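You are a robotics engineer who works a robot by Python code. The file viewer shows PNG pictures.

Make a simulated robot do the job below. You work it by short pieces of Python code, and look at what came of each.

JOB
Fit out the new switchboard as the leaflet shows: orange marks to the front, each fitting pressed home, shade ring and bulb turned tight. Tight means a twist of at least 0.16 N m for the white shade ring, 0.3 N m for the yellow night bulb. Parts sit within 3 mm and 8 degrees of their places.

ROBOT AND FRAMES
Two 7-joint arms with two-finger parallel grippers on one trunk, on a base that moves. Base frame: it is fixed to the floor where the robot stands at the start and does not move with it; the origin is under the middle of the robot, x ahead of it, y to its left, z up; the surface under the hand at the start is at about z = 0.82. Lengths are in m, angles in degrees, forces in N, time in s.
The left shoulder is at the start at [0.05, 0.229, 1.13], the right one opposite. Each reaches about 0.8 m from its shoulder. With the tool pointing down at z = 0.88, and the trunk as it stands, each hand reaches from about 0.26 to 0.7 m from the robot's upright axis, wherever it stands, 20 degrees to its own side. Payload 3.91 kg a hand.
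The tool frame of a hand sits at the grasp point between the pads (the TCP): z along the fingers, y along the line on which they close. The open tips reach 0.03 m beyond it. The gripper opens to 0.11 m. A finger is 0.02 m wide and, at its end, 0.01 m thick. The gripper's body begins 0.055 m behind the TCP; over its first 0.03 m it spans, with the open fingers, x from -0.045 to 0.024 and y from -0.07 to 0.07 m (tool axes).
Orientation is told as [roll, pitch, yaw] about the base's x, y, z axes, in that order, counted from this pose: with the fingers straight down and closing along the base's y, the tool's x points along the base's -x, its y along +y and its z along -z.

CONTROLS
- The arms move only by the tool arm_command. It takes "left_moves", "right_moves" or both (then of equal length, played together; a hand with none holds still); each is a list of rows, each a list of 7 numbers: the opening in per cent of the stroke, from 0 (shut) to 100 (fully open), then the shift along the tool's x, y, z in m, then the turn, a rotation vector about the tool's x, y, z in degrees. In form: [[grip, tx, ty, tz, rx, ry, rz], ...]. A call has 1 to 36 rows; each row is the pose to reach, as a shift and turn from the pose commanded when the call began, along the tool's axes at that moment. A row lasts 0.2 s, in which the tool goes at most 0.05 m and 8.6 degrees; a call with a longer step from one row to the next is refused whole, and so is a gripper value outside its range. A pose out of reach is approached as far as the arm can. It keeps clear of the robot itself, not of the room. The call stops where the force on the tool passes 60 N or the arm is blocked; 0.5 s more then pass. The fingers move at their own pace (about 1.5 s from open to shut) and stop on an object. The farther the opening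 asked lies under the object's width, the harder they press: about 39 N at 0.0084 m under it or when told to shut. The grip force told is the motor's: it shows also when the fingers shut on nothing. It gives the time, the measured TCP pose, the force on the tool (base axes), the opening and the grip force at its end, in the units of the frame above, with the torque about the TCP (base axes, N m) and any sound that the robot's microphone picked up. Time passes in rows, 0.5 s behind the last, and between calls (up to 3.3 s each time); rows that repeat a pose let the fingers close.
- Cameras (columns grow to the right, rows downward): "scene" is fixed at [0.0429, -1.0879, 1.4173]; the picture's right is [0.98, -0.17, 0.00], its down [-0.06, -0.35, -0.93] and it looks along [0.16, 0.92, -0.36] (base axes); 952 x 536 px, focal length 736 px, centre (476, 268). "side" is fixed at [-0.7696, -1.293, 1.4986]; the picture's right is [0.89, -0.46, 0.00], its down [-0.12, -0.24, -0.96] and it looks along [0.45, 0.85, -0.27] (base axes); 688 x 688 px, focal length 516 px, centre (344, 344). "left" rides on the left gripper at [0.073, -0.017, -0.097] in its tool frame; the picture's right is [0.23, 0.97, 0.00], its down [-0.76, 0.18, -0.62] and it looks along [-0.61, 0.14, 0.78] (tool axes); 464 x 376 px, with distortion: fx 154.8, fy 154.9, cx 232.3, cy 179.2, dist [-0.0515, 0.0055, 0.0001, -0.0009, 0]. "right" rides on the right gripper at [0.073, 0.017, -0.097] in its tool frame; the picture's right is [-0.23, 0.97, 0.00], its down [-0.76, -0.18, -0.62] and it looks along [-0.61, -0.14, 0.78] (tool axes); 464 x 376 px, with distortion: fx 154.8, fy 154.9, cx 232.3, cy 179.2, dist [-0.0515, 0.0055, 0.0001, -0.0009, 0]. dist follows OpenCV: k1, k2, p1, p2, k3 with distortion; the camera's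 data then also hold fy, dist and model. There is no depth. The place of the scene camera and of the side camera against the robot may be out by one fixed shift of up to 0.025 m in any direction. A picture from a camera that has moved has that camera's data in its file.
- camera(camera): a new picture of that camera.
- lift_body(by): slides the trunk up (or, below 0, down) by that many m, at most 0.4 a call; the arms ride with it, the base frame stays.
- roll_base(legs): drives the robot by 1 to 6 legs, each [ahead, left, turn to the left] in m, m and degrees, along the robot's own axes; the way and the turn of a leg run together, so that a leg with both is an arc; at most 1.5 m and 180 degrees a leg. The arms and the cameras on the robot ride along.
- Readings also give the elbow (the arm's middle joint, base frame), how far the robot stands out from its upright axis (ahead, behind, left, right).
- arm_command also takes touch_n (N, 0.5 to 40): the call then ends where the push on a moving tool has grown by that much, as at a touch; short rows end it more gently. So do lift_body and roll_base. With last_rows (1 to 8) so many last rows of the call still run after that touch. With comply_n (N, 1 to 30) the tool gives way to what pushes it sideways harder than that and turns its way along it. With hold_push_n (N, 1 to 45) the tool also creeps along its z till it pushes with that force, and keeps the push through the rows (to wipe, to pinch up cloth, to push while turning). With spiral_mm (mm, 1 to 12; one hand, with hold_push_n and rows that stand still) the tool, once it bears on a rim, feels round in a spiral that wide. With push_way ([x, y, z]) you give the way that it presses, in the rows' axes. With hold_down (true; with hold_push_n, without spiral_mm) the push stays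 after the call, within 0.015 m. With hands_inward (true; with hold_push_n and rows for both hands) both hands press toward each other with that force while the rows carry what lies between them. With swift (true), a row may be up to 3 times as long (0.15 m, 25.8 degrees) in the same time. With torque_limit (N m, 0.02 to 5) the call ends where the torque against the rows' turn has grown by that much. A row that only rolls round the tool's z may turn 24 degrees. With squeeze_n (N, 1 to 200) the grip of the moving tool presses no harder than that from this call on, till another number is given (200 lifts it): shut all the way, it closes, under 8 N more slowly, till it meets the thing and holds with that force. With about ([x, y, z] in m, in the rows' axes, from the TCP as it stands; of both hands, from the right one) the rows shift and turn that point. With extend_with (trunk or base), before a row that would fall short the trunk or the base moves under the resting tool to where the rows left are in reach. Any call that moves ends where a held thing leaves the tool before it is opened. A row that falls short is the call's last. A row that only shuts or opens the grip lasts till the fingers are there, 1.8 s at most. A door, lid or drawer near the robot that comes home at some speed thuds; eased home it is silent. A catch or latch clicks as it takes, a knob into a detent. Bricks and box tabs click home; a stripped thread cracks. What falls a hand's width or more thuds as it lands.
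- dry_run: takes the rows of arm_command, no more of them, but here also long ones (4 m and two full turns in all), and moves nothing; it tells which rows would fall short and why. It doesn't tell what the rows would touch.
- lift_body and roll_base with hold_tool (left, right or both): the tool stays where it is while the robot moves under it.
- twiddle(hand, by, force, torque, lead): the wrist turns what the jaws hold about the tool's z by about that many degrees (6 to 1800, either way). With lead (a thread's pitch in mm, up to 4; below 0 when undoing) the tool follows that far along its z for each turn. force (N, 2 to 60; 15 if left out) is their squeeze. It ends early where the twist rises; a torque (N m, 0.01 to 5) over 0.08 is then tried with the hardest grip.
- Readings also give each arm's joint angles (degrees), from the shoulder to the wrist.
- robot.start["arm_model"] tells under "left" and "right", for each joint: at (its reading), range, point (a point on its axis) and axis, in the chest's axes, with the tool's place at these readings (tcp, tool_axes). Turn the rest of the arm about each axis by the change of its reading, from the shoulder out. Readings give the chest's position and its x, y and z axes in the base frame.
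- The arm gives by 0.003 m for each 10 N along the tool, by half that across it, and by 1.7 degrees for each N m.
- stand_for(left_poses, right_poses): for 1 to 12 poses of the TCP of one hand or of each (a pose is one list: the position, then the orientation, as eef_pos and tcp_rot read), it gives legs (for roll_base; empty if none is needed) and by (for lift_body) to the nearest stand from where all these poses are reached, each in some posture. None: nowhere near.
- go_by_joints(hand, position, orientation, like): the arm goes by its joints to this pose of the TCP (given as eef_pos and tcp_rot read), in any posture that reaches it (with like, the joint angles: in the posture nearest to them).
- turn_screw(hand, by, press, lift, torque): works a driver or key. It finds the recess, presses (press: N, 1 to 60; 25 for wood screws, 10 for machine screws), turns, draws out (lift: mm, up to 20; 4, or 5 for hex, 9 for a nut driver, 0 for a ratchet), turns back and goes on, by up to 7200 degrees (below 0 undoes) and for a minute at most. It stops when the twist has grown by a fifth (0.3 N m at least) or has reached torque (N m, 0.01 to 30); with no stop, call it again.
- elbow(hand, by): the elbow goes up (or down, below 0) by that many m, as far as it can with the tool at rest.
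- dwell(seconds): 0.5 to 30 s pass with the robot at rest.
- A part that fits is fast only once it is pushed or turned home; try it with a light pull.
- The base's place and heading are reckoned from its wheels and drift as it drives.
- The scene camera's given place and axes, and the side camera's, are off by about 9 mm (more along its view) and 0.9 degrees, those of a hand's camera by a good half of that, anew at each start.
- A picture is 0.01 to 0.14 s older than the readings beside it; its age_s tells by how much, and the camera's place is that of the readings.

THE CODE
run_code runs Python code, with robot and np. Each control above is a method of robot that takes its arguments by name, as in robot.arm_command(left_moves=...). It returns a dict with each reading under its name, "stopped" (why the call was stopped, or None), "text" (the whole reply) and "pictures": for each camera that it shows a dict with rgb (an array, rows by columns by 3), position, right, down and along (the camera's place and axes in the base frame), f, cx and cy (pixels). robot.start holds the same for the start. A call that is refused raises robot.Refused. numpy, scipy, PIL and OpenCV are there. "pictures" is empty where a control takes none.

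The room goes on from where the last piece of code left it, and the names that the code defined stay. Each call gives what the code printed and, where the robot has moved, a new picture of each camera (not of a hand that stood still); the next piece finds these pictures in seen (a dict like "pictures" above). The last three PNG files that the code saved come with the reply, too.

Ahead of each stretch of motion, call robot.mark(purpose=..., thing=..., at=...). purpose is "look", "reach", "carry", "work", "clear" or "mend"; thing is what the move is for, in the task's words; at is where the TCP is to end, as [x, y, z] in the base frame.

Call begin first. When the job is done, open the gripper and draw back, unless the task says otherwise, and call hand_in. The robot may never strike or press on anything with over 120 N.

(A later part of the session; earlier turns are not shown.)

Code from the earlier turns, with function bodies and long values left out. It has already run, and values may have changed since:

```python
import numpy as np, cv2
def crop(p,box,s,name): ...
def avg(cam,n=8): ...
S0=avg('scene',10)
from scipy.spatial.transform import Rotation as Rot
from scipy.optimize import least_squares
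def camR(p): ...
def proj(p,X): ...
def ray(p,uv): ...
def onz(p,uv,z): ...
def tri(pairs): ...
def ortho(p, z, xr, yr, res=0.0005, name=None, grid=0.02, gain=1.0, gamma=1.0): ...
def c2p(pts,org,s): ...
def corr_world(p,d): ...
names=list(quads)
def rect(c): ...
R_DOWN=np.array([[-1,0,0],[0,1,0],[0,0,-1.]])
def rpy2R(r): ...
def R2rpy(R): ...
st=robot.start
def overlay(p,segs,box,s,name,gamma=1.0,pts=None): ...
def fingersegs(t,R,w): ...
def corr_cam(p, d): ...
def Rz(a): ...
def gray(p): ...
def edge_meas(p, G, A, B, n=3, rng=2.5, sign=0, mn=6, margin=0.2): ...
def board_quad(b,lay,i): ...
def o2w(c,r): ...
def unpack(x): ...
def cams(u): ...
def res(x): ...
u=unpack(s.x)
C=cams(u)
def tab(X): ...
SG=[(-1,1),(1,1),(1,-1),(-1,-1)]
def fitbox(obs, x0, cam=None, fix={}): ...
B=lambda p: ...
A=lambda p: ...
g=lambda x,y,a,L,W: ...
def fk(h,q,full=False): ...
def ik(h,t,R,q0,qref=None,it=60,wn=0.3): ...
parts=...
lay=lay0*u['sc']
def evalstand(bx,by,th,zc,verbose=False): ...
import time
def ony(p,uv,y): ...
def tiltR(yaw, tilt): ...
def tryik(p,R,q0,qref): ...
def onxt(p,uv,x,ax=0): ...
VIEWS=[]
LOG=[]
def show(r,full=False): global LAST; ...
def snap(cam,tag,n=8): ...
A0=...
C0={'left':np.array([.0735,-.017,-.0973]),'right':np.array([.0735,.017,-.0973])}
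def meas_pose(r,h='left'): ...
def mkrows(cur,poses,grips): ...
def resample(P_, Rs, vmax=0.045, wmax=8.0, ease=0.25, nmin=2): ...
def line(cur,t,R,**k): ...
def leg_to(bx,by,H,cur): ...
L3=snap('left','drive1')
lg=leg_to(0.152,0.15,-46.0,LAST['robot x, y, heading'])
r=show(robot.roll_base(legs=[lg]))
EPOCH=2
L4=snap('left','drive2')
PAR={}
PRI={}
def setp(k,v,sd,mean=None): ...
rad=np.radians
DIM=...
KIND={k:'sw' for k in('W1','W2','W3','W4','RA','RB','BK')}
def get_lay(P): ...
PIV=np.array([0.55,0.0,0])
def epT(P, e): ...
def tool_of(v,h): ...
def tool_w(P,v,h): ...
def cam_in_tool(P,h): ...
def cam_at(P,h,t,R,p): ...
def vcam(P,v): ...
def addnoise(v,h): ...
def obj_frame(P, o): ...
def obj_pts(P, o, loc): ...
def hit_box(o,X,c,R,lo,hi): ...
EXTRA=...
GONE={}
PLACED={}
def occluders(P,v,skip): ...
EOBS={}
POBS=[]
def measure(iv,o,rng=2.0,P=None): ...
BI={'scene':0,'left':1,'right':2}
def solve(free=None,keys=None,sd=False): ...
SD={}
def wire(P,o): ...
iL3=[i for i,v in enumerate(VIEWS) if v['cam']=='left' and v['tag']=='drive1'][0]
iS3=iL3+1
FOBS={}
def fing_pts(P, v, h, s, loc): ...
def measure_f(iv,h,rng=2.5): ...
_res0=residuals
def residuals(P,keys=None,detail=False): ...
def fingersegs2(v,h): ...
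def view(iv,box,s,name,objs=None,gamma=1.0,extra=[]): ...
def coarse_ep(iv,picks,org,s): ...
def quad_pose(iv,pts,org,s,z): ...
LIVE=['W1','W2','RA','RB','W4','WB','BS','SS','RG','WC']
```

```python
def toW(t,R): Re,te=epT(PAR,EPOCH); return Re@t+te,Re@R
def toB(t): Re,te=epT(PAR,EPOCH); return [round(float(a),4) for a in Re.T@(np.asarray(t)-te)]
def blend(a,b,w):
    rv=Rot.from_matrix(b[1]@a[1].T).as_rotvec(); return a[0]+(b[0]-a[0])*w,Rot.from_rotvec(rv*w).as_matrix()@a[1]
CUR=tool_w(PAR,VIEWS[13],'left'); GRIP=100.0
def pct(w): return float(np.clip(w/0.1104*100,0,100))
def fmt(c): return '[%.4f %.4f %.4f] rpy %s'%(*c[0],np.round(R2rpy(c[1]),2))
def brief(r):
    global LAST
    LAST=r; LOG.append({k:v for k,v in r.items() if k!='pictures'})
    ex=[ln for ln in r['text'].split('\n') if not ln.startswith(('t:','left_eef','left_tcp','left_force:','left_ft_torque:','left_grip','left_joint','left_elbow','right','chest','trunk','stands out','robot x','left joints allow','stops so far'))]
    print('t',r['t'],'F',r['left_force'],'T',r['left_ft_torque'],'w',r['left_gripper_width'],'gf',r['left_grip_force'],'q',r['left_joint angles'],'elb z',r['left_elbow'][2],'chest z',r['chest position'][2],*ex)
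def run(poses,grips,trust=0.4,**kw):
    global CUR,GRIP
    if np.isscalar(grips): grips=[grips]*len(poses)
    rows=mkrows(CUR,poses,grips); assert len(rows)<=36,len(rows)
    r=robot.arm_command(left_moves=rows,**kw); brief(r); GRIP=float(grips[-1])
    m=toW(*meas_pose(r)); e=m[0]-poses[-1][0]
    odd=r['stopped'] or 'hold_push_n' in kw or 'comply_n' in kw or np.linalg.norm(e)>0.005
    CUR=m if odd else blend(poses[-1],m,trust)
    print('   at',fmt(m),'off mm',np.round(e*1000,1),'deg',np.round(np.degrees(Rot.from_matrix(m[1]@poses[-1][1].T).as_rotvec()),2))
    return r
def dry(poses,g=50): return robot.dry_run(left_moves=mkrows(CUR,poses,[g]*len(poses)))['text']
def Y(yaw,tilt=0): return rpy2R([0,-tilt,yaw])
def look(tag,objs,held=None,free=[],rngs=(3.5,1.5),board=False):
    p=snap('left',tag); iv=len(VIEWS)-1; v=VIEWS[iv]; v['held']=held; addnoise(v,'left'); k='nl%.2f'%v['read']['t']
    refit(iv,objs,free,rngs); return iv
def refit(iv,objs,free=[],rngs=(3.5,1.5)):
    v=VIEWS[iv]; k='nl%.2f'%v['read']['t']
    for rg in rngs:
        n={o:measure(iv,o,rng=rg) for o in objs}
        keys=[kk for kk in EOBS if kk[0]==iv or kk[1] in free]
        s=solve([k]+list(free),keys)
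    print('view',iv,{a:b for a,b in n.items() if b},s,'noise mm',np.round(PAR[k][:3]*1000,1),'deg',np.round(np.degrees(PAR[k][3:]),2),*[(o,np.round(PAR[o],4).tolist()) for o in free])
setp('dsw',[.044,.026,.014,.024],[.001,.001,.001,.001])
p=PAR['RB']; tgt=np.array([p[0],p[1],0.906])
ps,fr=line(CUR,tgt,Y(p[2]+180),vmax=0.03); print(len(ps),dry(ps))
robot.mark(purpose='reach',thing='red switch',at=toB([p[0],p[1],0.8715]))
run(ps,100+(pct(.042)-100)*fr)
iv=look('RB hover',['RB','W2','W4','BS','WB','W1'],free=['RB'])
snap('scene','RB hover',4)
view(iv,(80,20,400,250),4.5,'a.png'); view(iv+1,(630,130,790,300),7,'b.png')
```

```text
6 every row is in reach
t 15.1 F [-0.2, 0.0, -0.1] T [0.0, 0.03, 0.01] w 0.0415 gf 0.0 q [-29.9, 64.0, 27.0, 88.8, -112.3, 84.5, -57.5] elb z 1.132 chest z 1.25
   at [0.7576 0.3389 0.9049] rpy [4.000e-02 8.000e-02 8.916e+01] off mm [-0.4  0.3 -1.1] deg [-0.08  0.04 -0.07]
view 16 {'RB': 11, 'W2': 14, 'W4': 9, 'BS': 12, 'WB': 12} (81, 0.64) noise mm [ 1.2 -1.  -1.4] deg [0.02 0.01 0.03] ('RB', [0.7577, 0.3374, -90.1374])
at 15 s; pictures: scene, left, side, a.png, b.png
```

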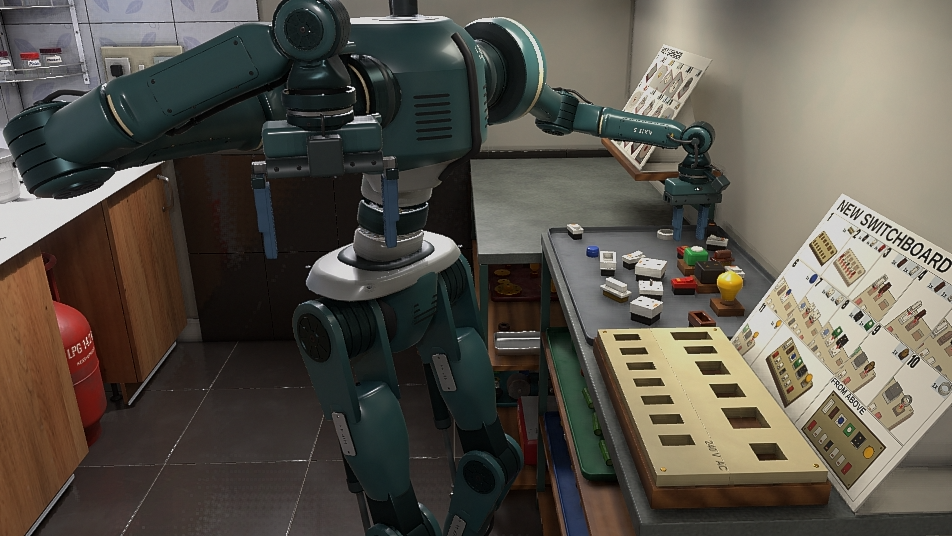

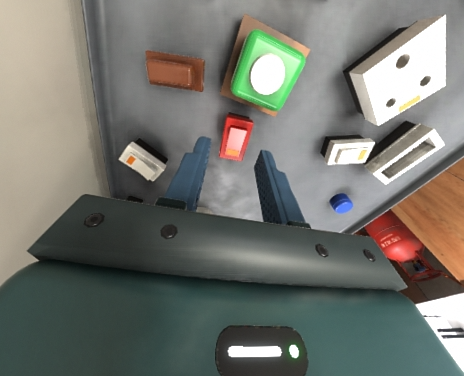

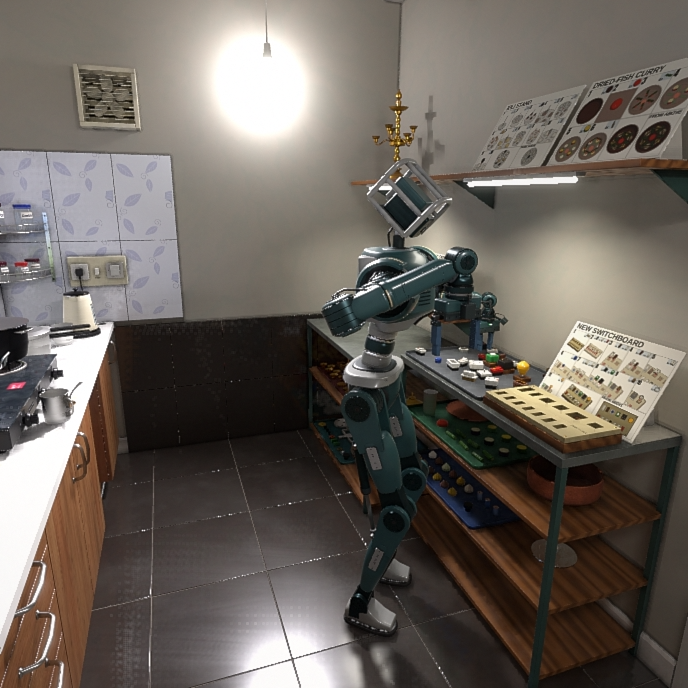

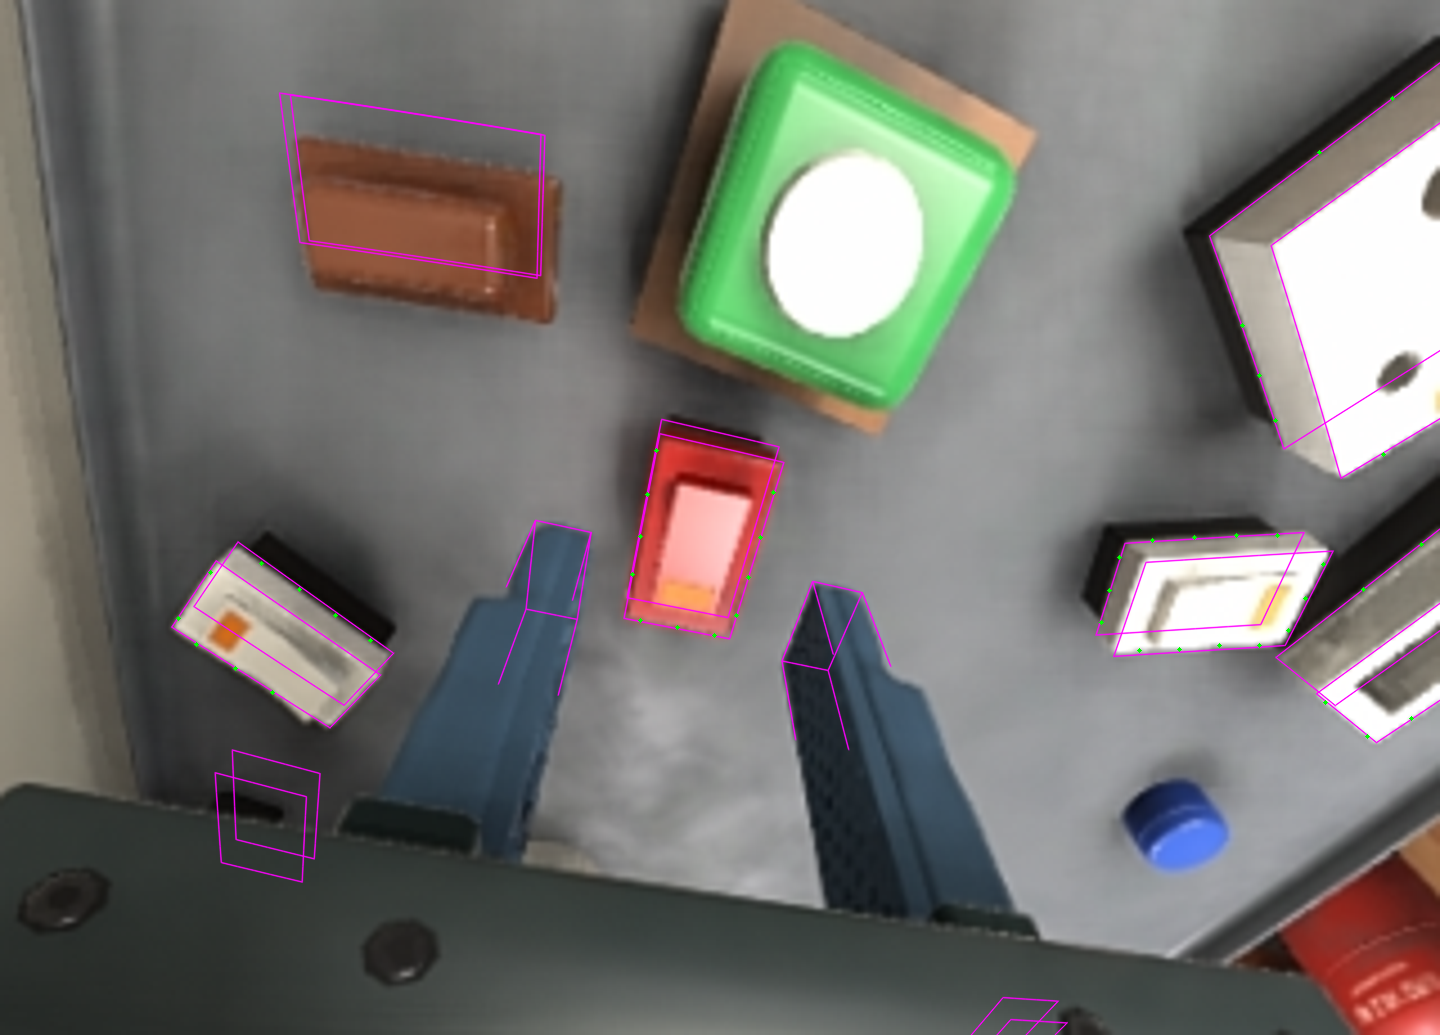

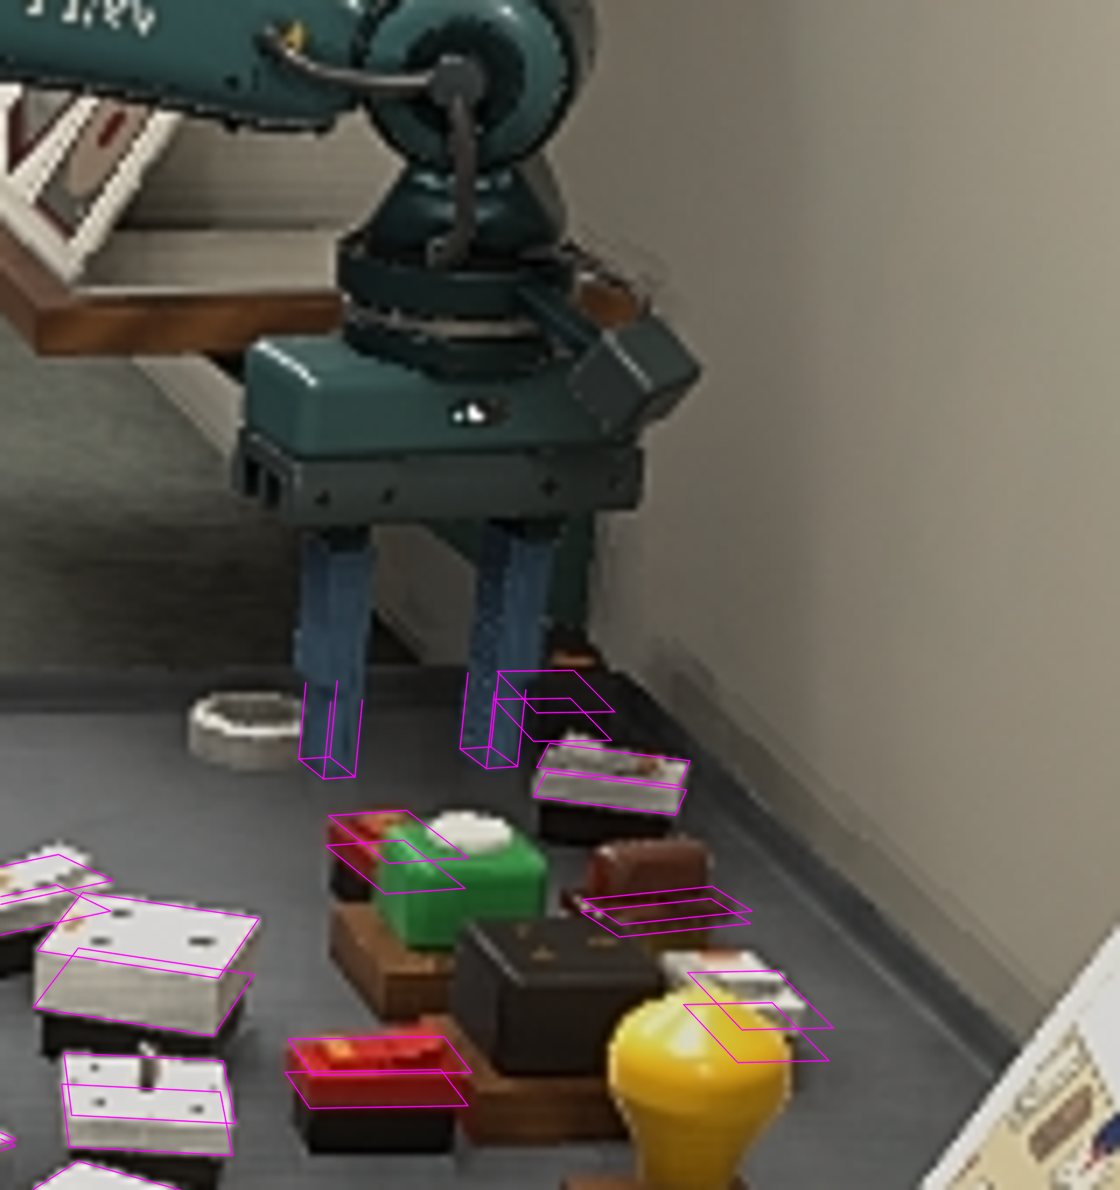

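```python
measure_f(16,'left',2); measure_f(17,'left',2.5)
for i in(0,2,4,10,13,16):
    for o in LIVE: measure(i,o,rng=1.5)
print(solve())
for k in('left','board','zt','ep2','dsw','RB','fg','bias','nl15.10'): print(k,np.round(PAR[k],4),np.round(SD[k],4))
CUR=tool_w(PAR,VIEWS[16],'left'); print(fmt(CUR))
def descend(t,R,v=0.02,**kw):
    ps,fr=line(CUR,t,R,vmax=v); return run(ps,GRIP,trust=0.15,**kw)
def pick(t,R,v=0.02,**kw):
    # down to the grasp pose, then shut, in one call
    ps,fr=line(CUR,t,R,vmax=v); g=[GRIP]*len(ps)
    return run(ps+[ps[-1]]*2,g+[0,0],trust=0.15,**kw)
p=PAR['RB']; zg=PAR['zt'][0]+0.014+0.0022+0.03
pick([p[0],p[1],zg],Y(p[2]+180))
pg=snap('left','RB gripped'); snap('scene','RB gripped',4); iv=len(VIEWS)-2; addnoise(VIEWS[iv],'left')
view(iv,(170,90,310,200),10,'a.png'); view(iv+1,(650,190,750,290),10,'b.png')
```

```text
(1005, 0.31)
left [-0.0007  0.0009  0.0112  0.0093  0.0032  0.0067] [0.0003 0.0004 0.0006 0.0013 0.0012 0.0011]
board [ 0.5034 -0.2374  0.8671 -8.1069] [0.0066 0.0011 0.0006 0.0688]
zt [0.8256] [0.0008]
ep2 [-5.000e-04 -5.700e-03 -5.489e-01] [0.0006 0.0007 0.0872]
dsw [0.0434 0.0252 0.014  0.0237] [0.0004 0.0003 0.0006 0.0006]
RB [  0.7574   0.3378 -90.2525] [0.0008 0.0008 0.6287]
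fg [0.0094 0.03   0.0005 0.0101] [0.0001 0.0004 0.0001 0.0002]
bias [ 0.0527  0.102   0.3174  0.1125 -0.0075  0.    ] [0.0592 0.0468 0.0496 0.0976 0.0843 0.3   ]
nl15.10 [ 0.0006 -0.0005 -0.0008 -0.0001  0.0002  0.0005] [0.0004 0.0004 0.0004 0.001  0.001  0.0009]
[0.7584 0.3379 0.9041] rpy [5.000e-02 8.000e-02 8.919e+01]
t 17.1 F [-0.5, 0.2, -0.4] T [0.03, -0.02, -0.01] w 0.0246 gf 39.0 q [-27.0, 63.1, 20.9, 85.8, -113.5, 80.3, -57.8] elb z 1.1234 chest z 1.25 left_mean force: [0.1, 0.08, -0.09]
   at [0.7588 0.3383 0.8728] rpy [ 8.000e-02 -6.000e-02  8.959e+01] off mm [1.4 0.5 1. ] deg [ 0.06  0.08 -0.15]
at 17 s; pictures: scene, left, side, a.png, b.png
```

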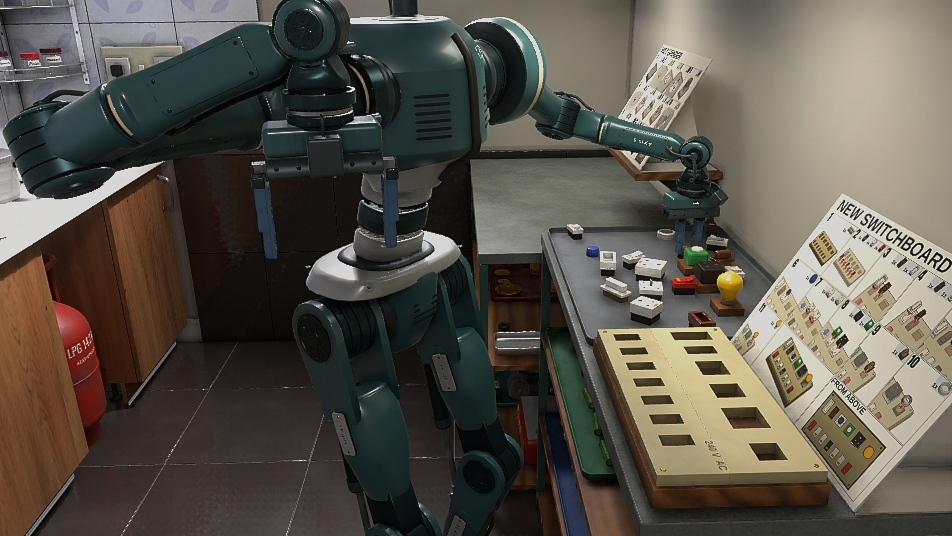

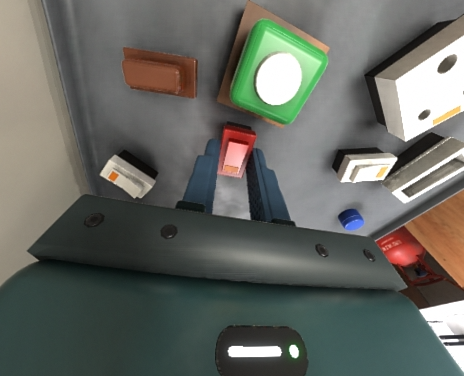

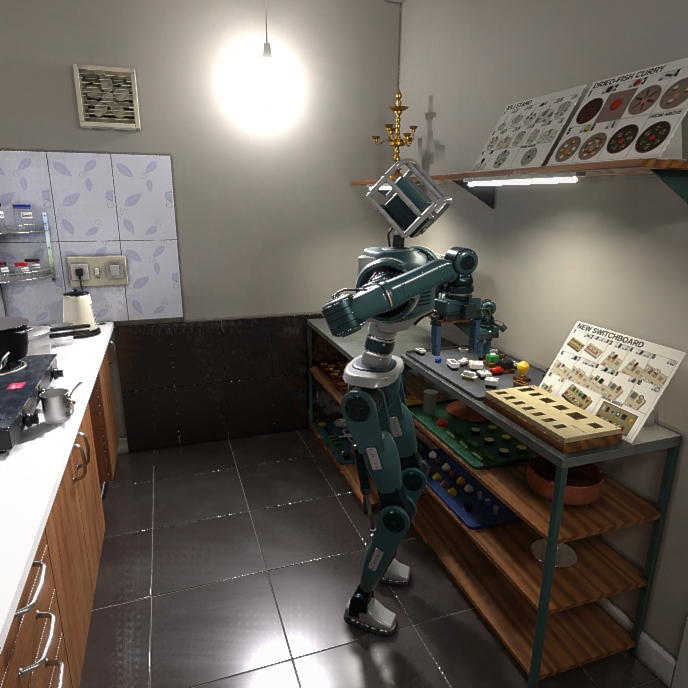

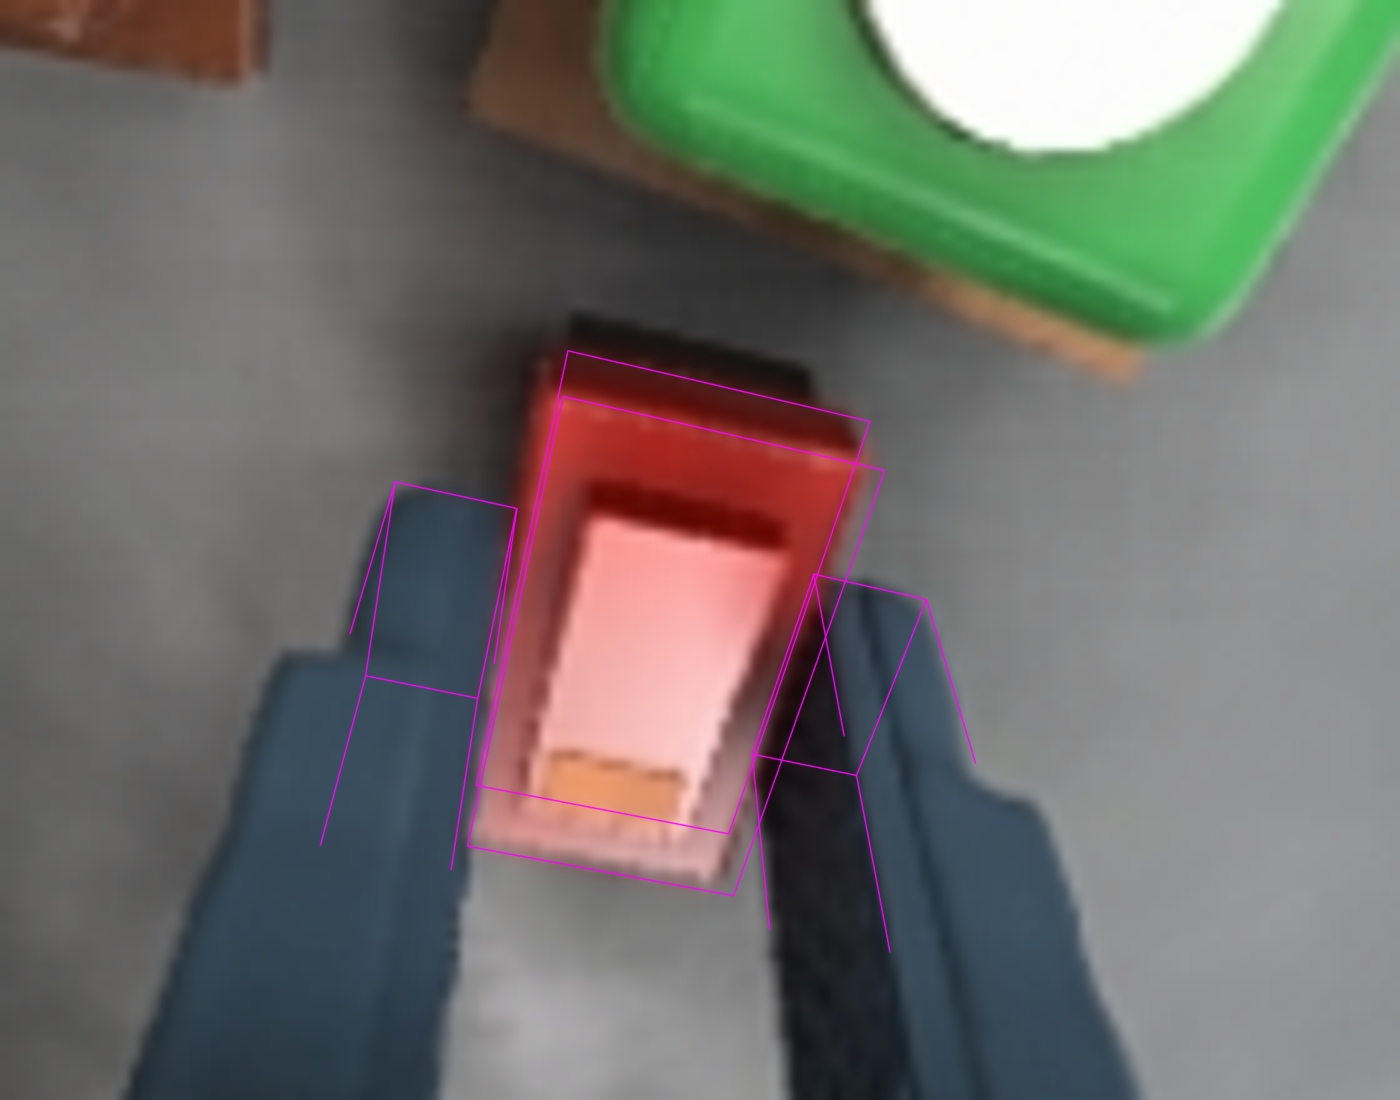

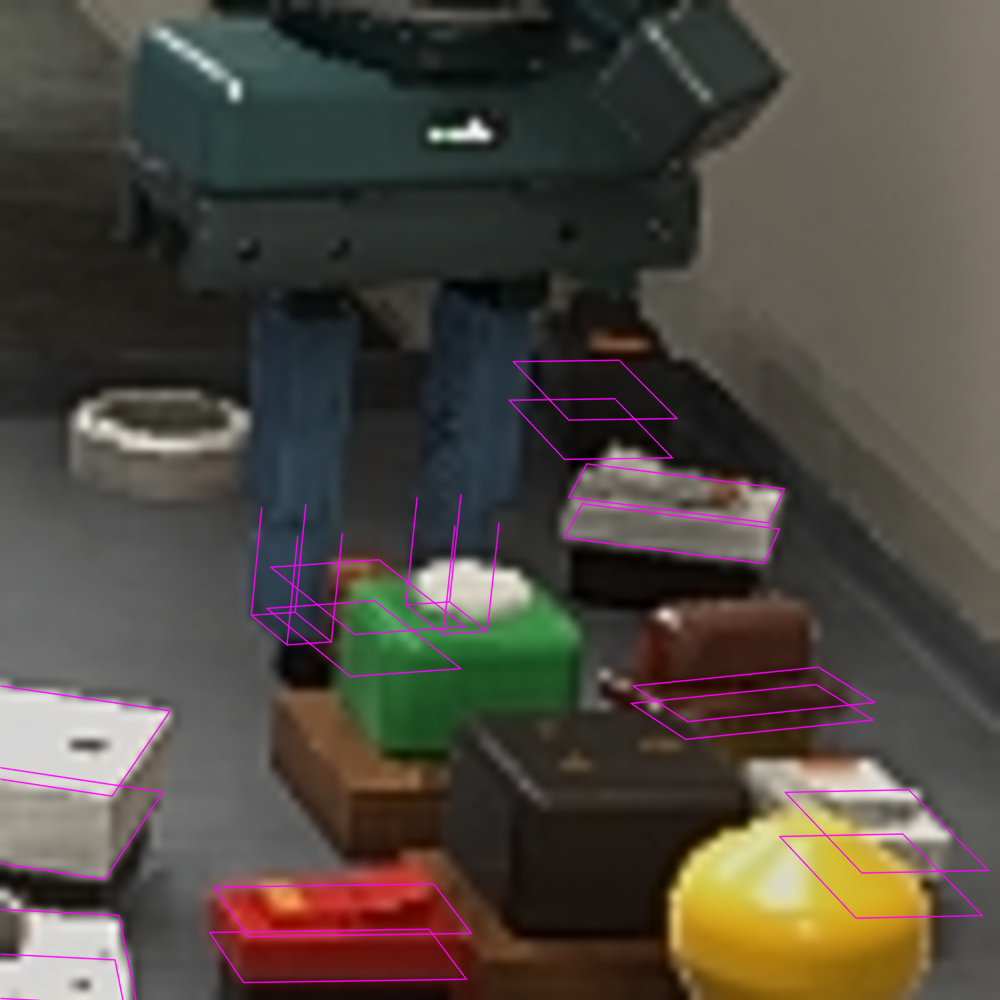

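```python
GONE['RB']=16.0
setp('dsw',[.044,.026,.014,.024],[.0003,.0003,.001,.001])
refit(18,['W2','W4','BS','WB'])
tg=tool_w(PAR,VIEWS[18],'left'); print(fmt(tg))
HELD=None
def hold_frame(t,R,Hd):   # frame of the held part (origin: middle of its underside)
    return t+R@Hd['p'],R@Hd['R']
def set_held(name,tool,centre=True,dims=None):
    global HELD
    p=PAR[name]; c=np.array([p[0],p[1],PAR['zt'][0]]); t,R=tool
    pl=R.T@(c-t); Rl=R.T@Rz(p[2]); 
    e=Rot.from_matrix(Rl@R_DOWN.T).as_euler('ZYX',degrees=True)
    if centre: pl[1]=0
    HELD=dict(name=name,p=pl,R=Rl,dims=dims if dims is not None else PAR['d'+KIND[name]].copy())
    # the pads square the part up
    ax=np.argmax(np.abs(Rl[1,:2])); v=Rl[:,ax]*np.sign(Rl[1,ax]); rv=np.cross(v,[0,1,0]); HELD['R']=Rot.from_rotvec(rv).as_matrix()@Rl
    print('held',name,np.round(pl*1000,1))
def held_wire(t,R,Hd=None):
    Hd=Hd or HELD; c,Rp=hold_frame(t,R,Hd); L,W,z0,z1=Hd['dims']; s=np.array(SG+SG[:1],float)
    return [c+np.c_[s[:,0]*(L-k)/2,s[:,1]*(W-k)/2,np.full(5,z)]@Rp.T for z,k in((z1,0),(z0,0),(0,.004))]
def inhand(iv,name='a.png',box=(170,90,310,200),s=9,gamma=1.0):
    v=VIEWS[iv]; t,R=tool_w(PAR,v,'left'); return view(iv,box,s,name,gamma=gamma,extra=held_wire(t,R))
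def held_box():
    c,Rp=HELD['p'],HELD['R']; L,W,z0,z1=HELD['dims']
    P_=np.array([c+Rp@[a*L/2,b*W/2,z] for a,b in SG for z in(0,z1+.004)]); return P_.min(0)-.002,P_.max(0)+.002
def slot(k): c,R,d=obj_frame(PAR,k); return c,PAR['board'][3]
def tool_for(c,a,Hd=None):  # tool pose that puts the held part's underside at c with heading a
    Hd=Hd or HELD; R=Rz(a)@Hd['R'].T; return np.asarray(c)-R@Hd['p'],R
def obstacles():
    B=[]; now=LAST['t']; zt=PAR['zt'][0]
    for k in parts:
        if GONE.get(k,1e9)<=now: continue
        if k in KIND:
            c,R,d=obj_frame(PAR,k); B.append((k,c,R,np.array([-d[0]/2,-d[1]/2,0]),np.array([d[0]/2,d[1]/2,d[3]+(.005 if KIND[k]=='sw' else .015 if k in('WC','BC','RG') else 0)])))
        else:
            e=EXTRA[k]; B.append((k,np.array([*PAR[k][:2],zt]),Rz(PAR[k][2]),np.array([-e[0]/2,-e[1]/2,0]),np.array([e[0]/2,e[1]/2,e[2]])))
    for k,(tp,L,W,Hh) in PLACED.items():
        c,R,d=obj_frame(PAR,k); B.append((k,c,R,np.array([-L/2,-W/2,0]),np.array([L/2,W/2,Hh])))
    c,R,d=obj_frame(PAR,'B'); B.append(('board',c,R,np.array([-.105,-.195,-.05]),np.array([.105,.195,0])))
    T_=Rz(PAR['board'][3]); o=np.zeros(3)
    B.append(('wall',o,T_,np.array([WALL,-2,0]),np.array([2,2,3]))); B.append(('shelf',o,T_,np.array([.635,.675,.85]),np.array([2,2,1.25])))
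    Rl=T_@Rot.from_euler('y',30,degrees=True).as_matrix(); B.append(('leaflet',T_@[.660,0,.822],Rl,np.array([0,-.38,0]),np.array([.2,.06,.31])))
    return B
WALL=0.848
def hand_pts(w,held=True):
    P_=[]
    for s in(1,-1):
        P_+=[[x,s*(w/2+y),z] for x in(-.01,0,.01) for y,z in((0,.03),(.011,.03),(.011,.015),(.015,.003),(.015,-.025))]
    P_+=[[x,y,z] for x in(-.024,0,.024) for y in(-.055,-.027,0,.027,.055) for z in(-.053,-.1)]+[[-.045,y,z] for y in(-.016,.016) for z in(-.055,-.09)]
    P_+=[[.082+x,-.019+y,-.108+z] for x,y,z in[(.022,0,0),(0,.02,0),(0,-.02,0),(0,0,.02),(.014,.014,.01),(.014,-.014,.01)]]
    P_+=[[.045*np.cos(a),.045*np.sin(a),-.19] for a in np.arange(8)*np.pi/4]
    n=len(P_)
    if held and HELD:
        L,W,z0,z1=HELD['dims']; P_+=[HELD['p']+HELD['R']@[a*L/2,b*W/2,0] for a in(-1,-.5,0,.5,1) for b in(-1,0,1)]
    return np.array(P_),n
def clearance(poses,w,skip=(),held=True,dense=4):
    from scipy.spatial.transform import Slerp
    ps=[CUR]+list(poses); out={}; ob=[b for b in obstacles() if b[0] not in skip]; w=np.ones(len(ps))*w if np.isscalar(w) else np.r_[w[0],w]
    for i in range(len(ps)-1):
        hp,n=hand_pts(max(w[i],w[i+1]),held)
        for f in np.arange(1,dense+1)/dense:
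            t,R=blend(ps[i],ps[i+1],f); X=t+hp@R.T
            for k,c,Rb,lo,hi in ob:
                l=(X-c)@Rb; d=np.linalg.norm(np.maximum(0,np.maximum(lo-l,l-hi)),axis=1).min()
                if d<out.get(k,(9,))[0]: out[k]=(round(d*1000,1)/1000,i)
    return {k:(round(float(v[0]*1000),1),v[1]) for k,v in sorted(out.items(),key=lambda a:a[1][0])[:5]}
def arc(t1,R1,up0=0.03,up1=0.01,top=0.96,turn=None,bulge=0.0,vmax=0.045,wmax=8.2,rot=(0.0,1.0),dir0=None,dir1=None):
    t0,R0_=CUR; t1=np.asarray(t1,float); Zv=np.array([0,0,1.])
    d0=Zv if dir0 is None else np.asarray(dir0); d1=Zv if dir1 is None else np.asarray(dir1)
    a=t0+d0*up0; b=t1+d1*up1; h=(top-(a[2]+b[2])/2)/0.9375+(a[2]+b[2])/2
    D=(b-a)*[1,1,0]; nrm=np.array([-D[1],D[0],0]); nrm/=np.linalg.norm(nrm)+1e-9
    if nrm[0]<0: nrm=-nrm
    k0=max(h-a[2],0.004); k1=max(h-b[2],0.004); L=np.linalg.norm(D)
    cp=np.array([a,a+Zv*k0,a+Zv*k0+D*.3+nrm*bulge*1.6,b+Zv*k1-D*.3+nrm*bulge*1.6,b+Zv*k1,b])
    from math import comb
    s=np.linspace(0,1,241); Bz=sum(comb(5,i)*(s**i*(1-s)**(5-i))[:,None]*cp[i] for i in range(6))
    P_=np.r_[np.linspace(t0,a,20)[:-1],Bz,np.linspace(b,t1,20)[1:]]
    ln=np.r_[0,np.cumsum(np.linalg.norm(np.diff(Bz,axis=0),axis=1))]; f=np.clip((ln/ln[-1]-rot[0])/(rot[1]-rot[0]),0,1)
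    f=np.r_[np.zeros(19),0.7*f+0.3*f*f*(3-2*f),np.ones(19)]
    yaw=lambda R:np.degrees(np.arctan2(-R[0,1],R[1,1]))
    dy=(yaw(R1)-yaw(R0_)+180)%360-180
    if turn is not None: dy+=360*np.round((turn-dy)/360)
    rest=Rot.from_matrix((Rz(dy)@R0_).T@R1).as_rotvec()
    Rs=Rot.from_euler('z',(f*dy)[:,None],degrees=True)*Rot.from_matrix(R0_)*Rot.from_rotvec(f[:,None]*rest)
    dist=lambda X:np.minimum(np.linalg.norm(X-t0,axis=1),np.linalg.norm(X-t1,axis=1))
    return resample(P_,Rs,vmax=lambda X:np.minimum(vmax,0.022+0.3*dist(X)),wmax=wmax)
set_held('RB',tg); inhand(18)
c,a=slot('F1'); t1,R1=tool_for(c+[0,0,0.008],a); print(fmt((t1,R1)))
ps,fr=arc(t1,R1,up0=0.045,up1=0.008,top=0.965); print(len(ps),clearance(ps,.025),dry(ps,0))
```

```text
view 18 {'W2': 14, 'W4': 7, 'BS': 8, 'WB': 8} (37, 0.39) noise mm [-0.9 -0.4  0.9] deg [-0.01  0.03 -0.04]
[0.7579 0.3379 0.8737] rpy [ 1.100e-01 -5.000e-02  8.955e+01]
held RB [ 0.2  0.  48.1]
[0.4678 -0.0706 0.9232] rpy [ 0.0000e+00 -5.0000e-02  1.7189e+02]
16 {'GP': (6.8, 2), 'board': (8.0, 15), 'BC': (35.3, 1), 'BP': (35.5, 4), 'BU': (48.0, 7)} every row is in reach
at 17 s; pictures: scene, side, a.png
```

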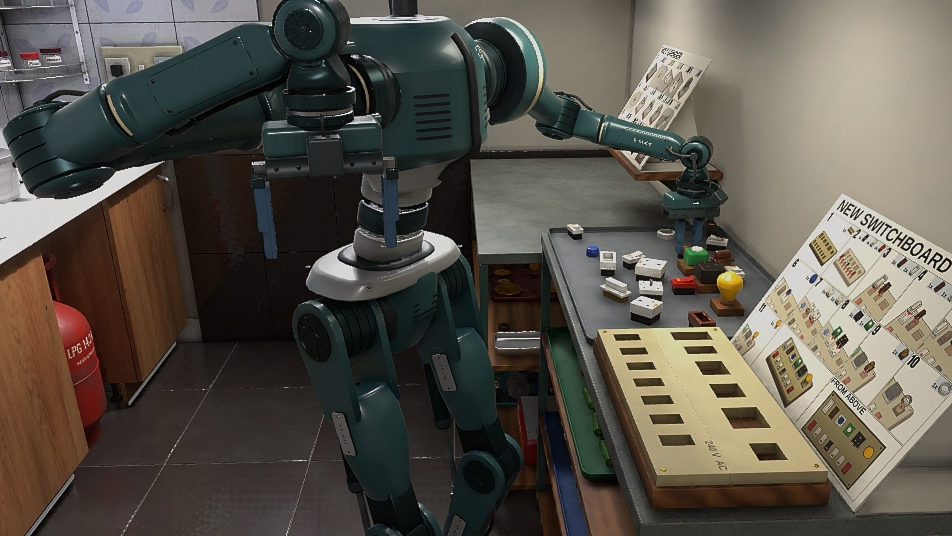

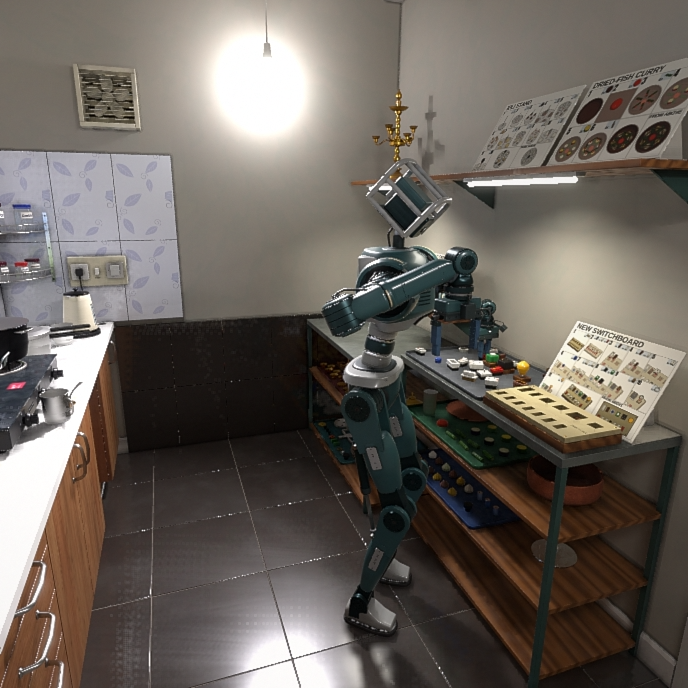

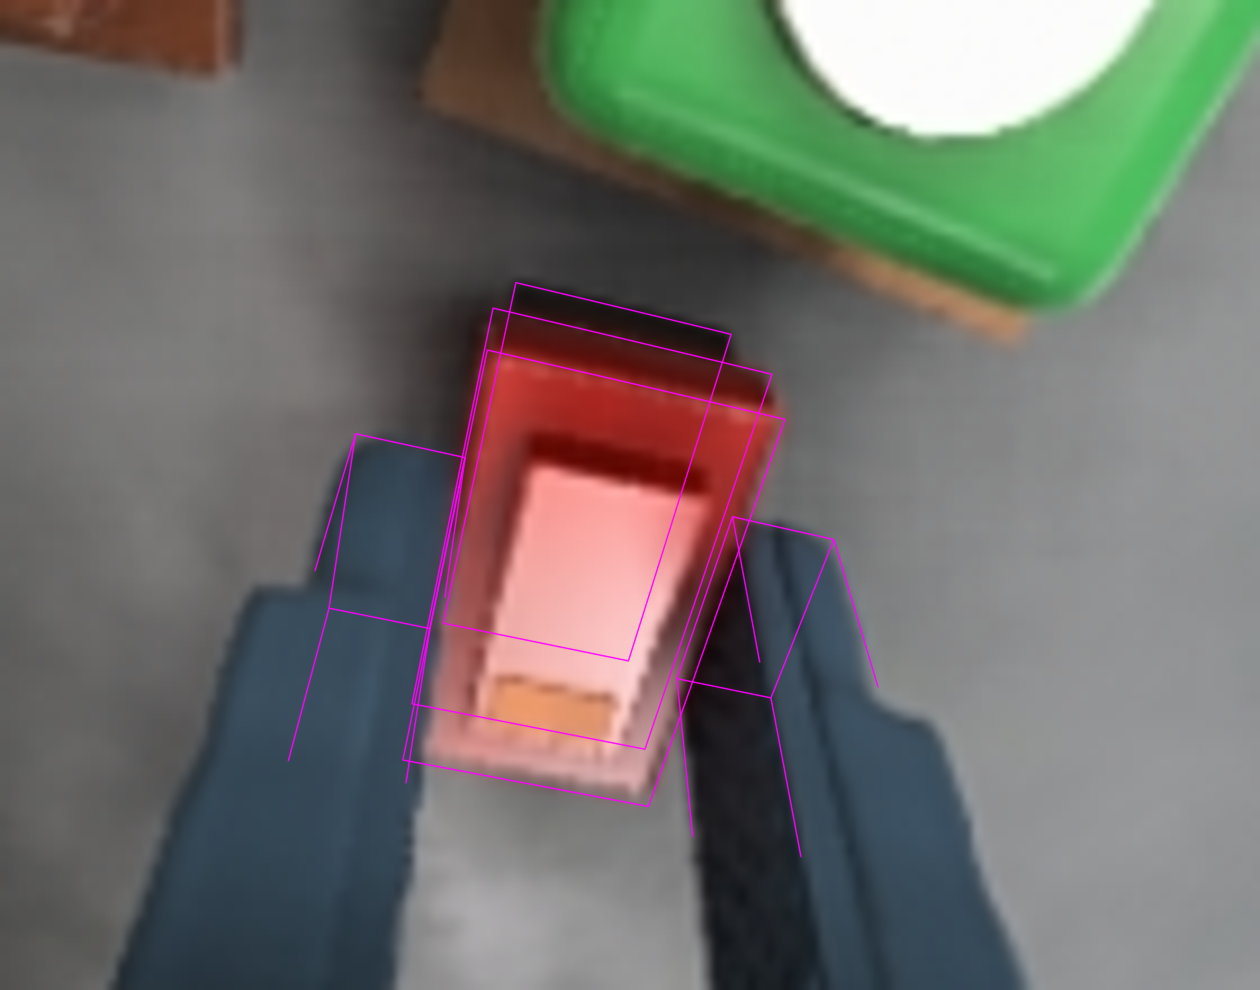

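```python
ps,fr=arc(t1,R1,up0=0.058,up1=0.008,top=0.968); print(len(ps),clearance(ps,.025))
robot.mark(purpose='carry',thing='red switch',at=toB(t1-[0,0,0.022]))
run(ps,0)
iv=look('F1 hover',names,held=held_box()); snap('scene','F1 hover',4)
inhand(iv,'a.png',(60,0,400,240),4.2)
v=VIEWS[iv+1]; view(iv+1,(560,230,720,370),8,'b.png',extra=held_wire(*tool_w(PAR,v,'left')))
```

```text
16 {'board': (8.0, 15), 'GP': (11.1, 2), 'BC': (35.3, 1), 'BP': (39.9, 4), 'BU': (47.9, 7)}
t 20.7 F [0.4, 0.5, -0.3] T [0.0, 0.03, 0.01] w 0.0246 gf 39.7 q [48.3, 31.3, -68.1, 111.2, -123.7, 99.7, 107.8] elb z 1.0713 chest z 1.2509
   at [0.4657 -0.0694 0.9219] rpy [-1.4000e-01  2.0000e-01  1.7179e+02] off mm [-2.2  1.2 -1.3] deg [ 0.11 -0.27 -0.1 ]
view 20 {'B': 8, 'F1': 4, 'F2': 10, 'F3': 13, 'F4': 12, 'F5': 12, 'F6': 12, 'F7': 10, 'R1': 7, 'R2': 9, 'R3': 11, 'R4': 6} (114, 0.28) noise mm [-0.5  0.4 -0.3] deg [-0.03  0.04  0.03]
at 21 s; pictures: scene, left, side, a.png, b.png
```

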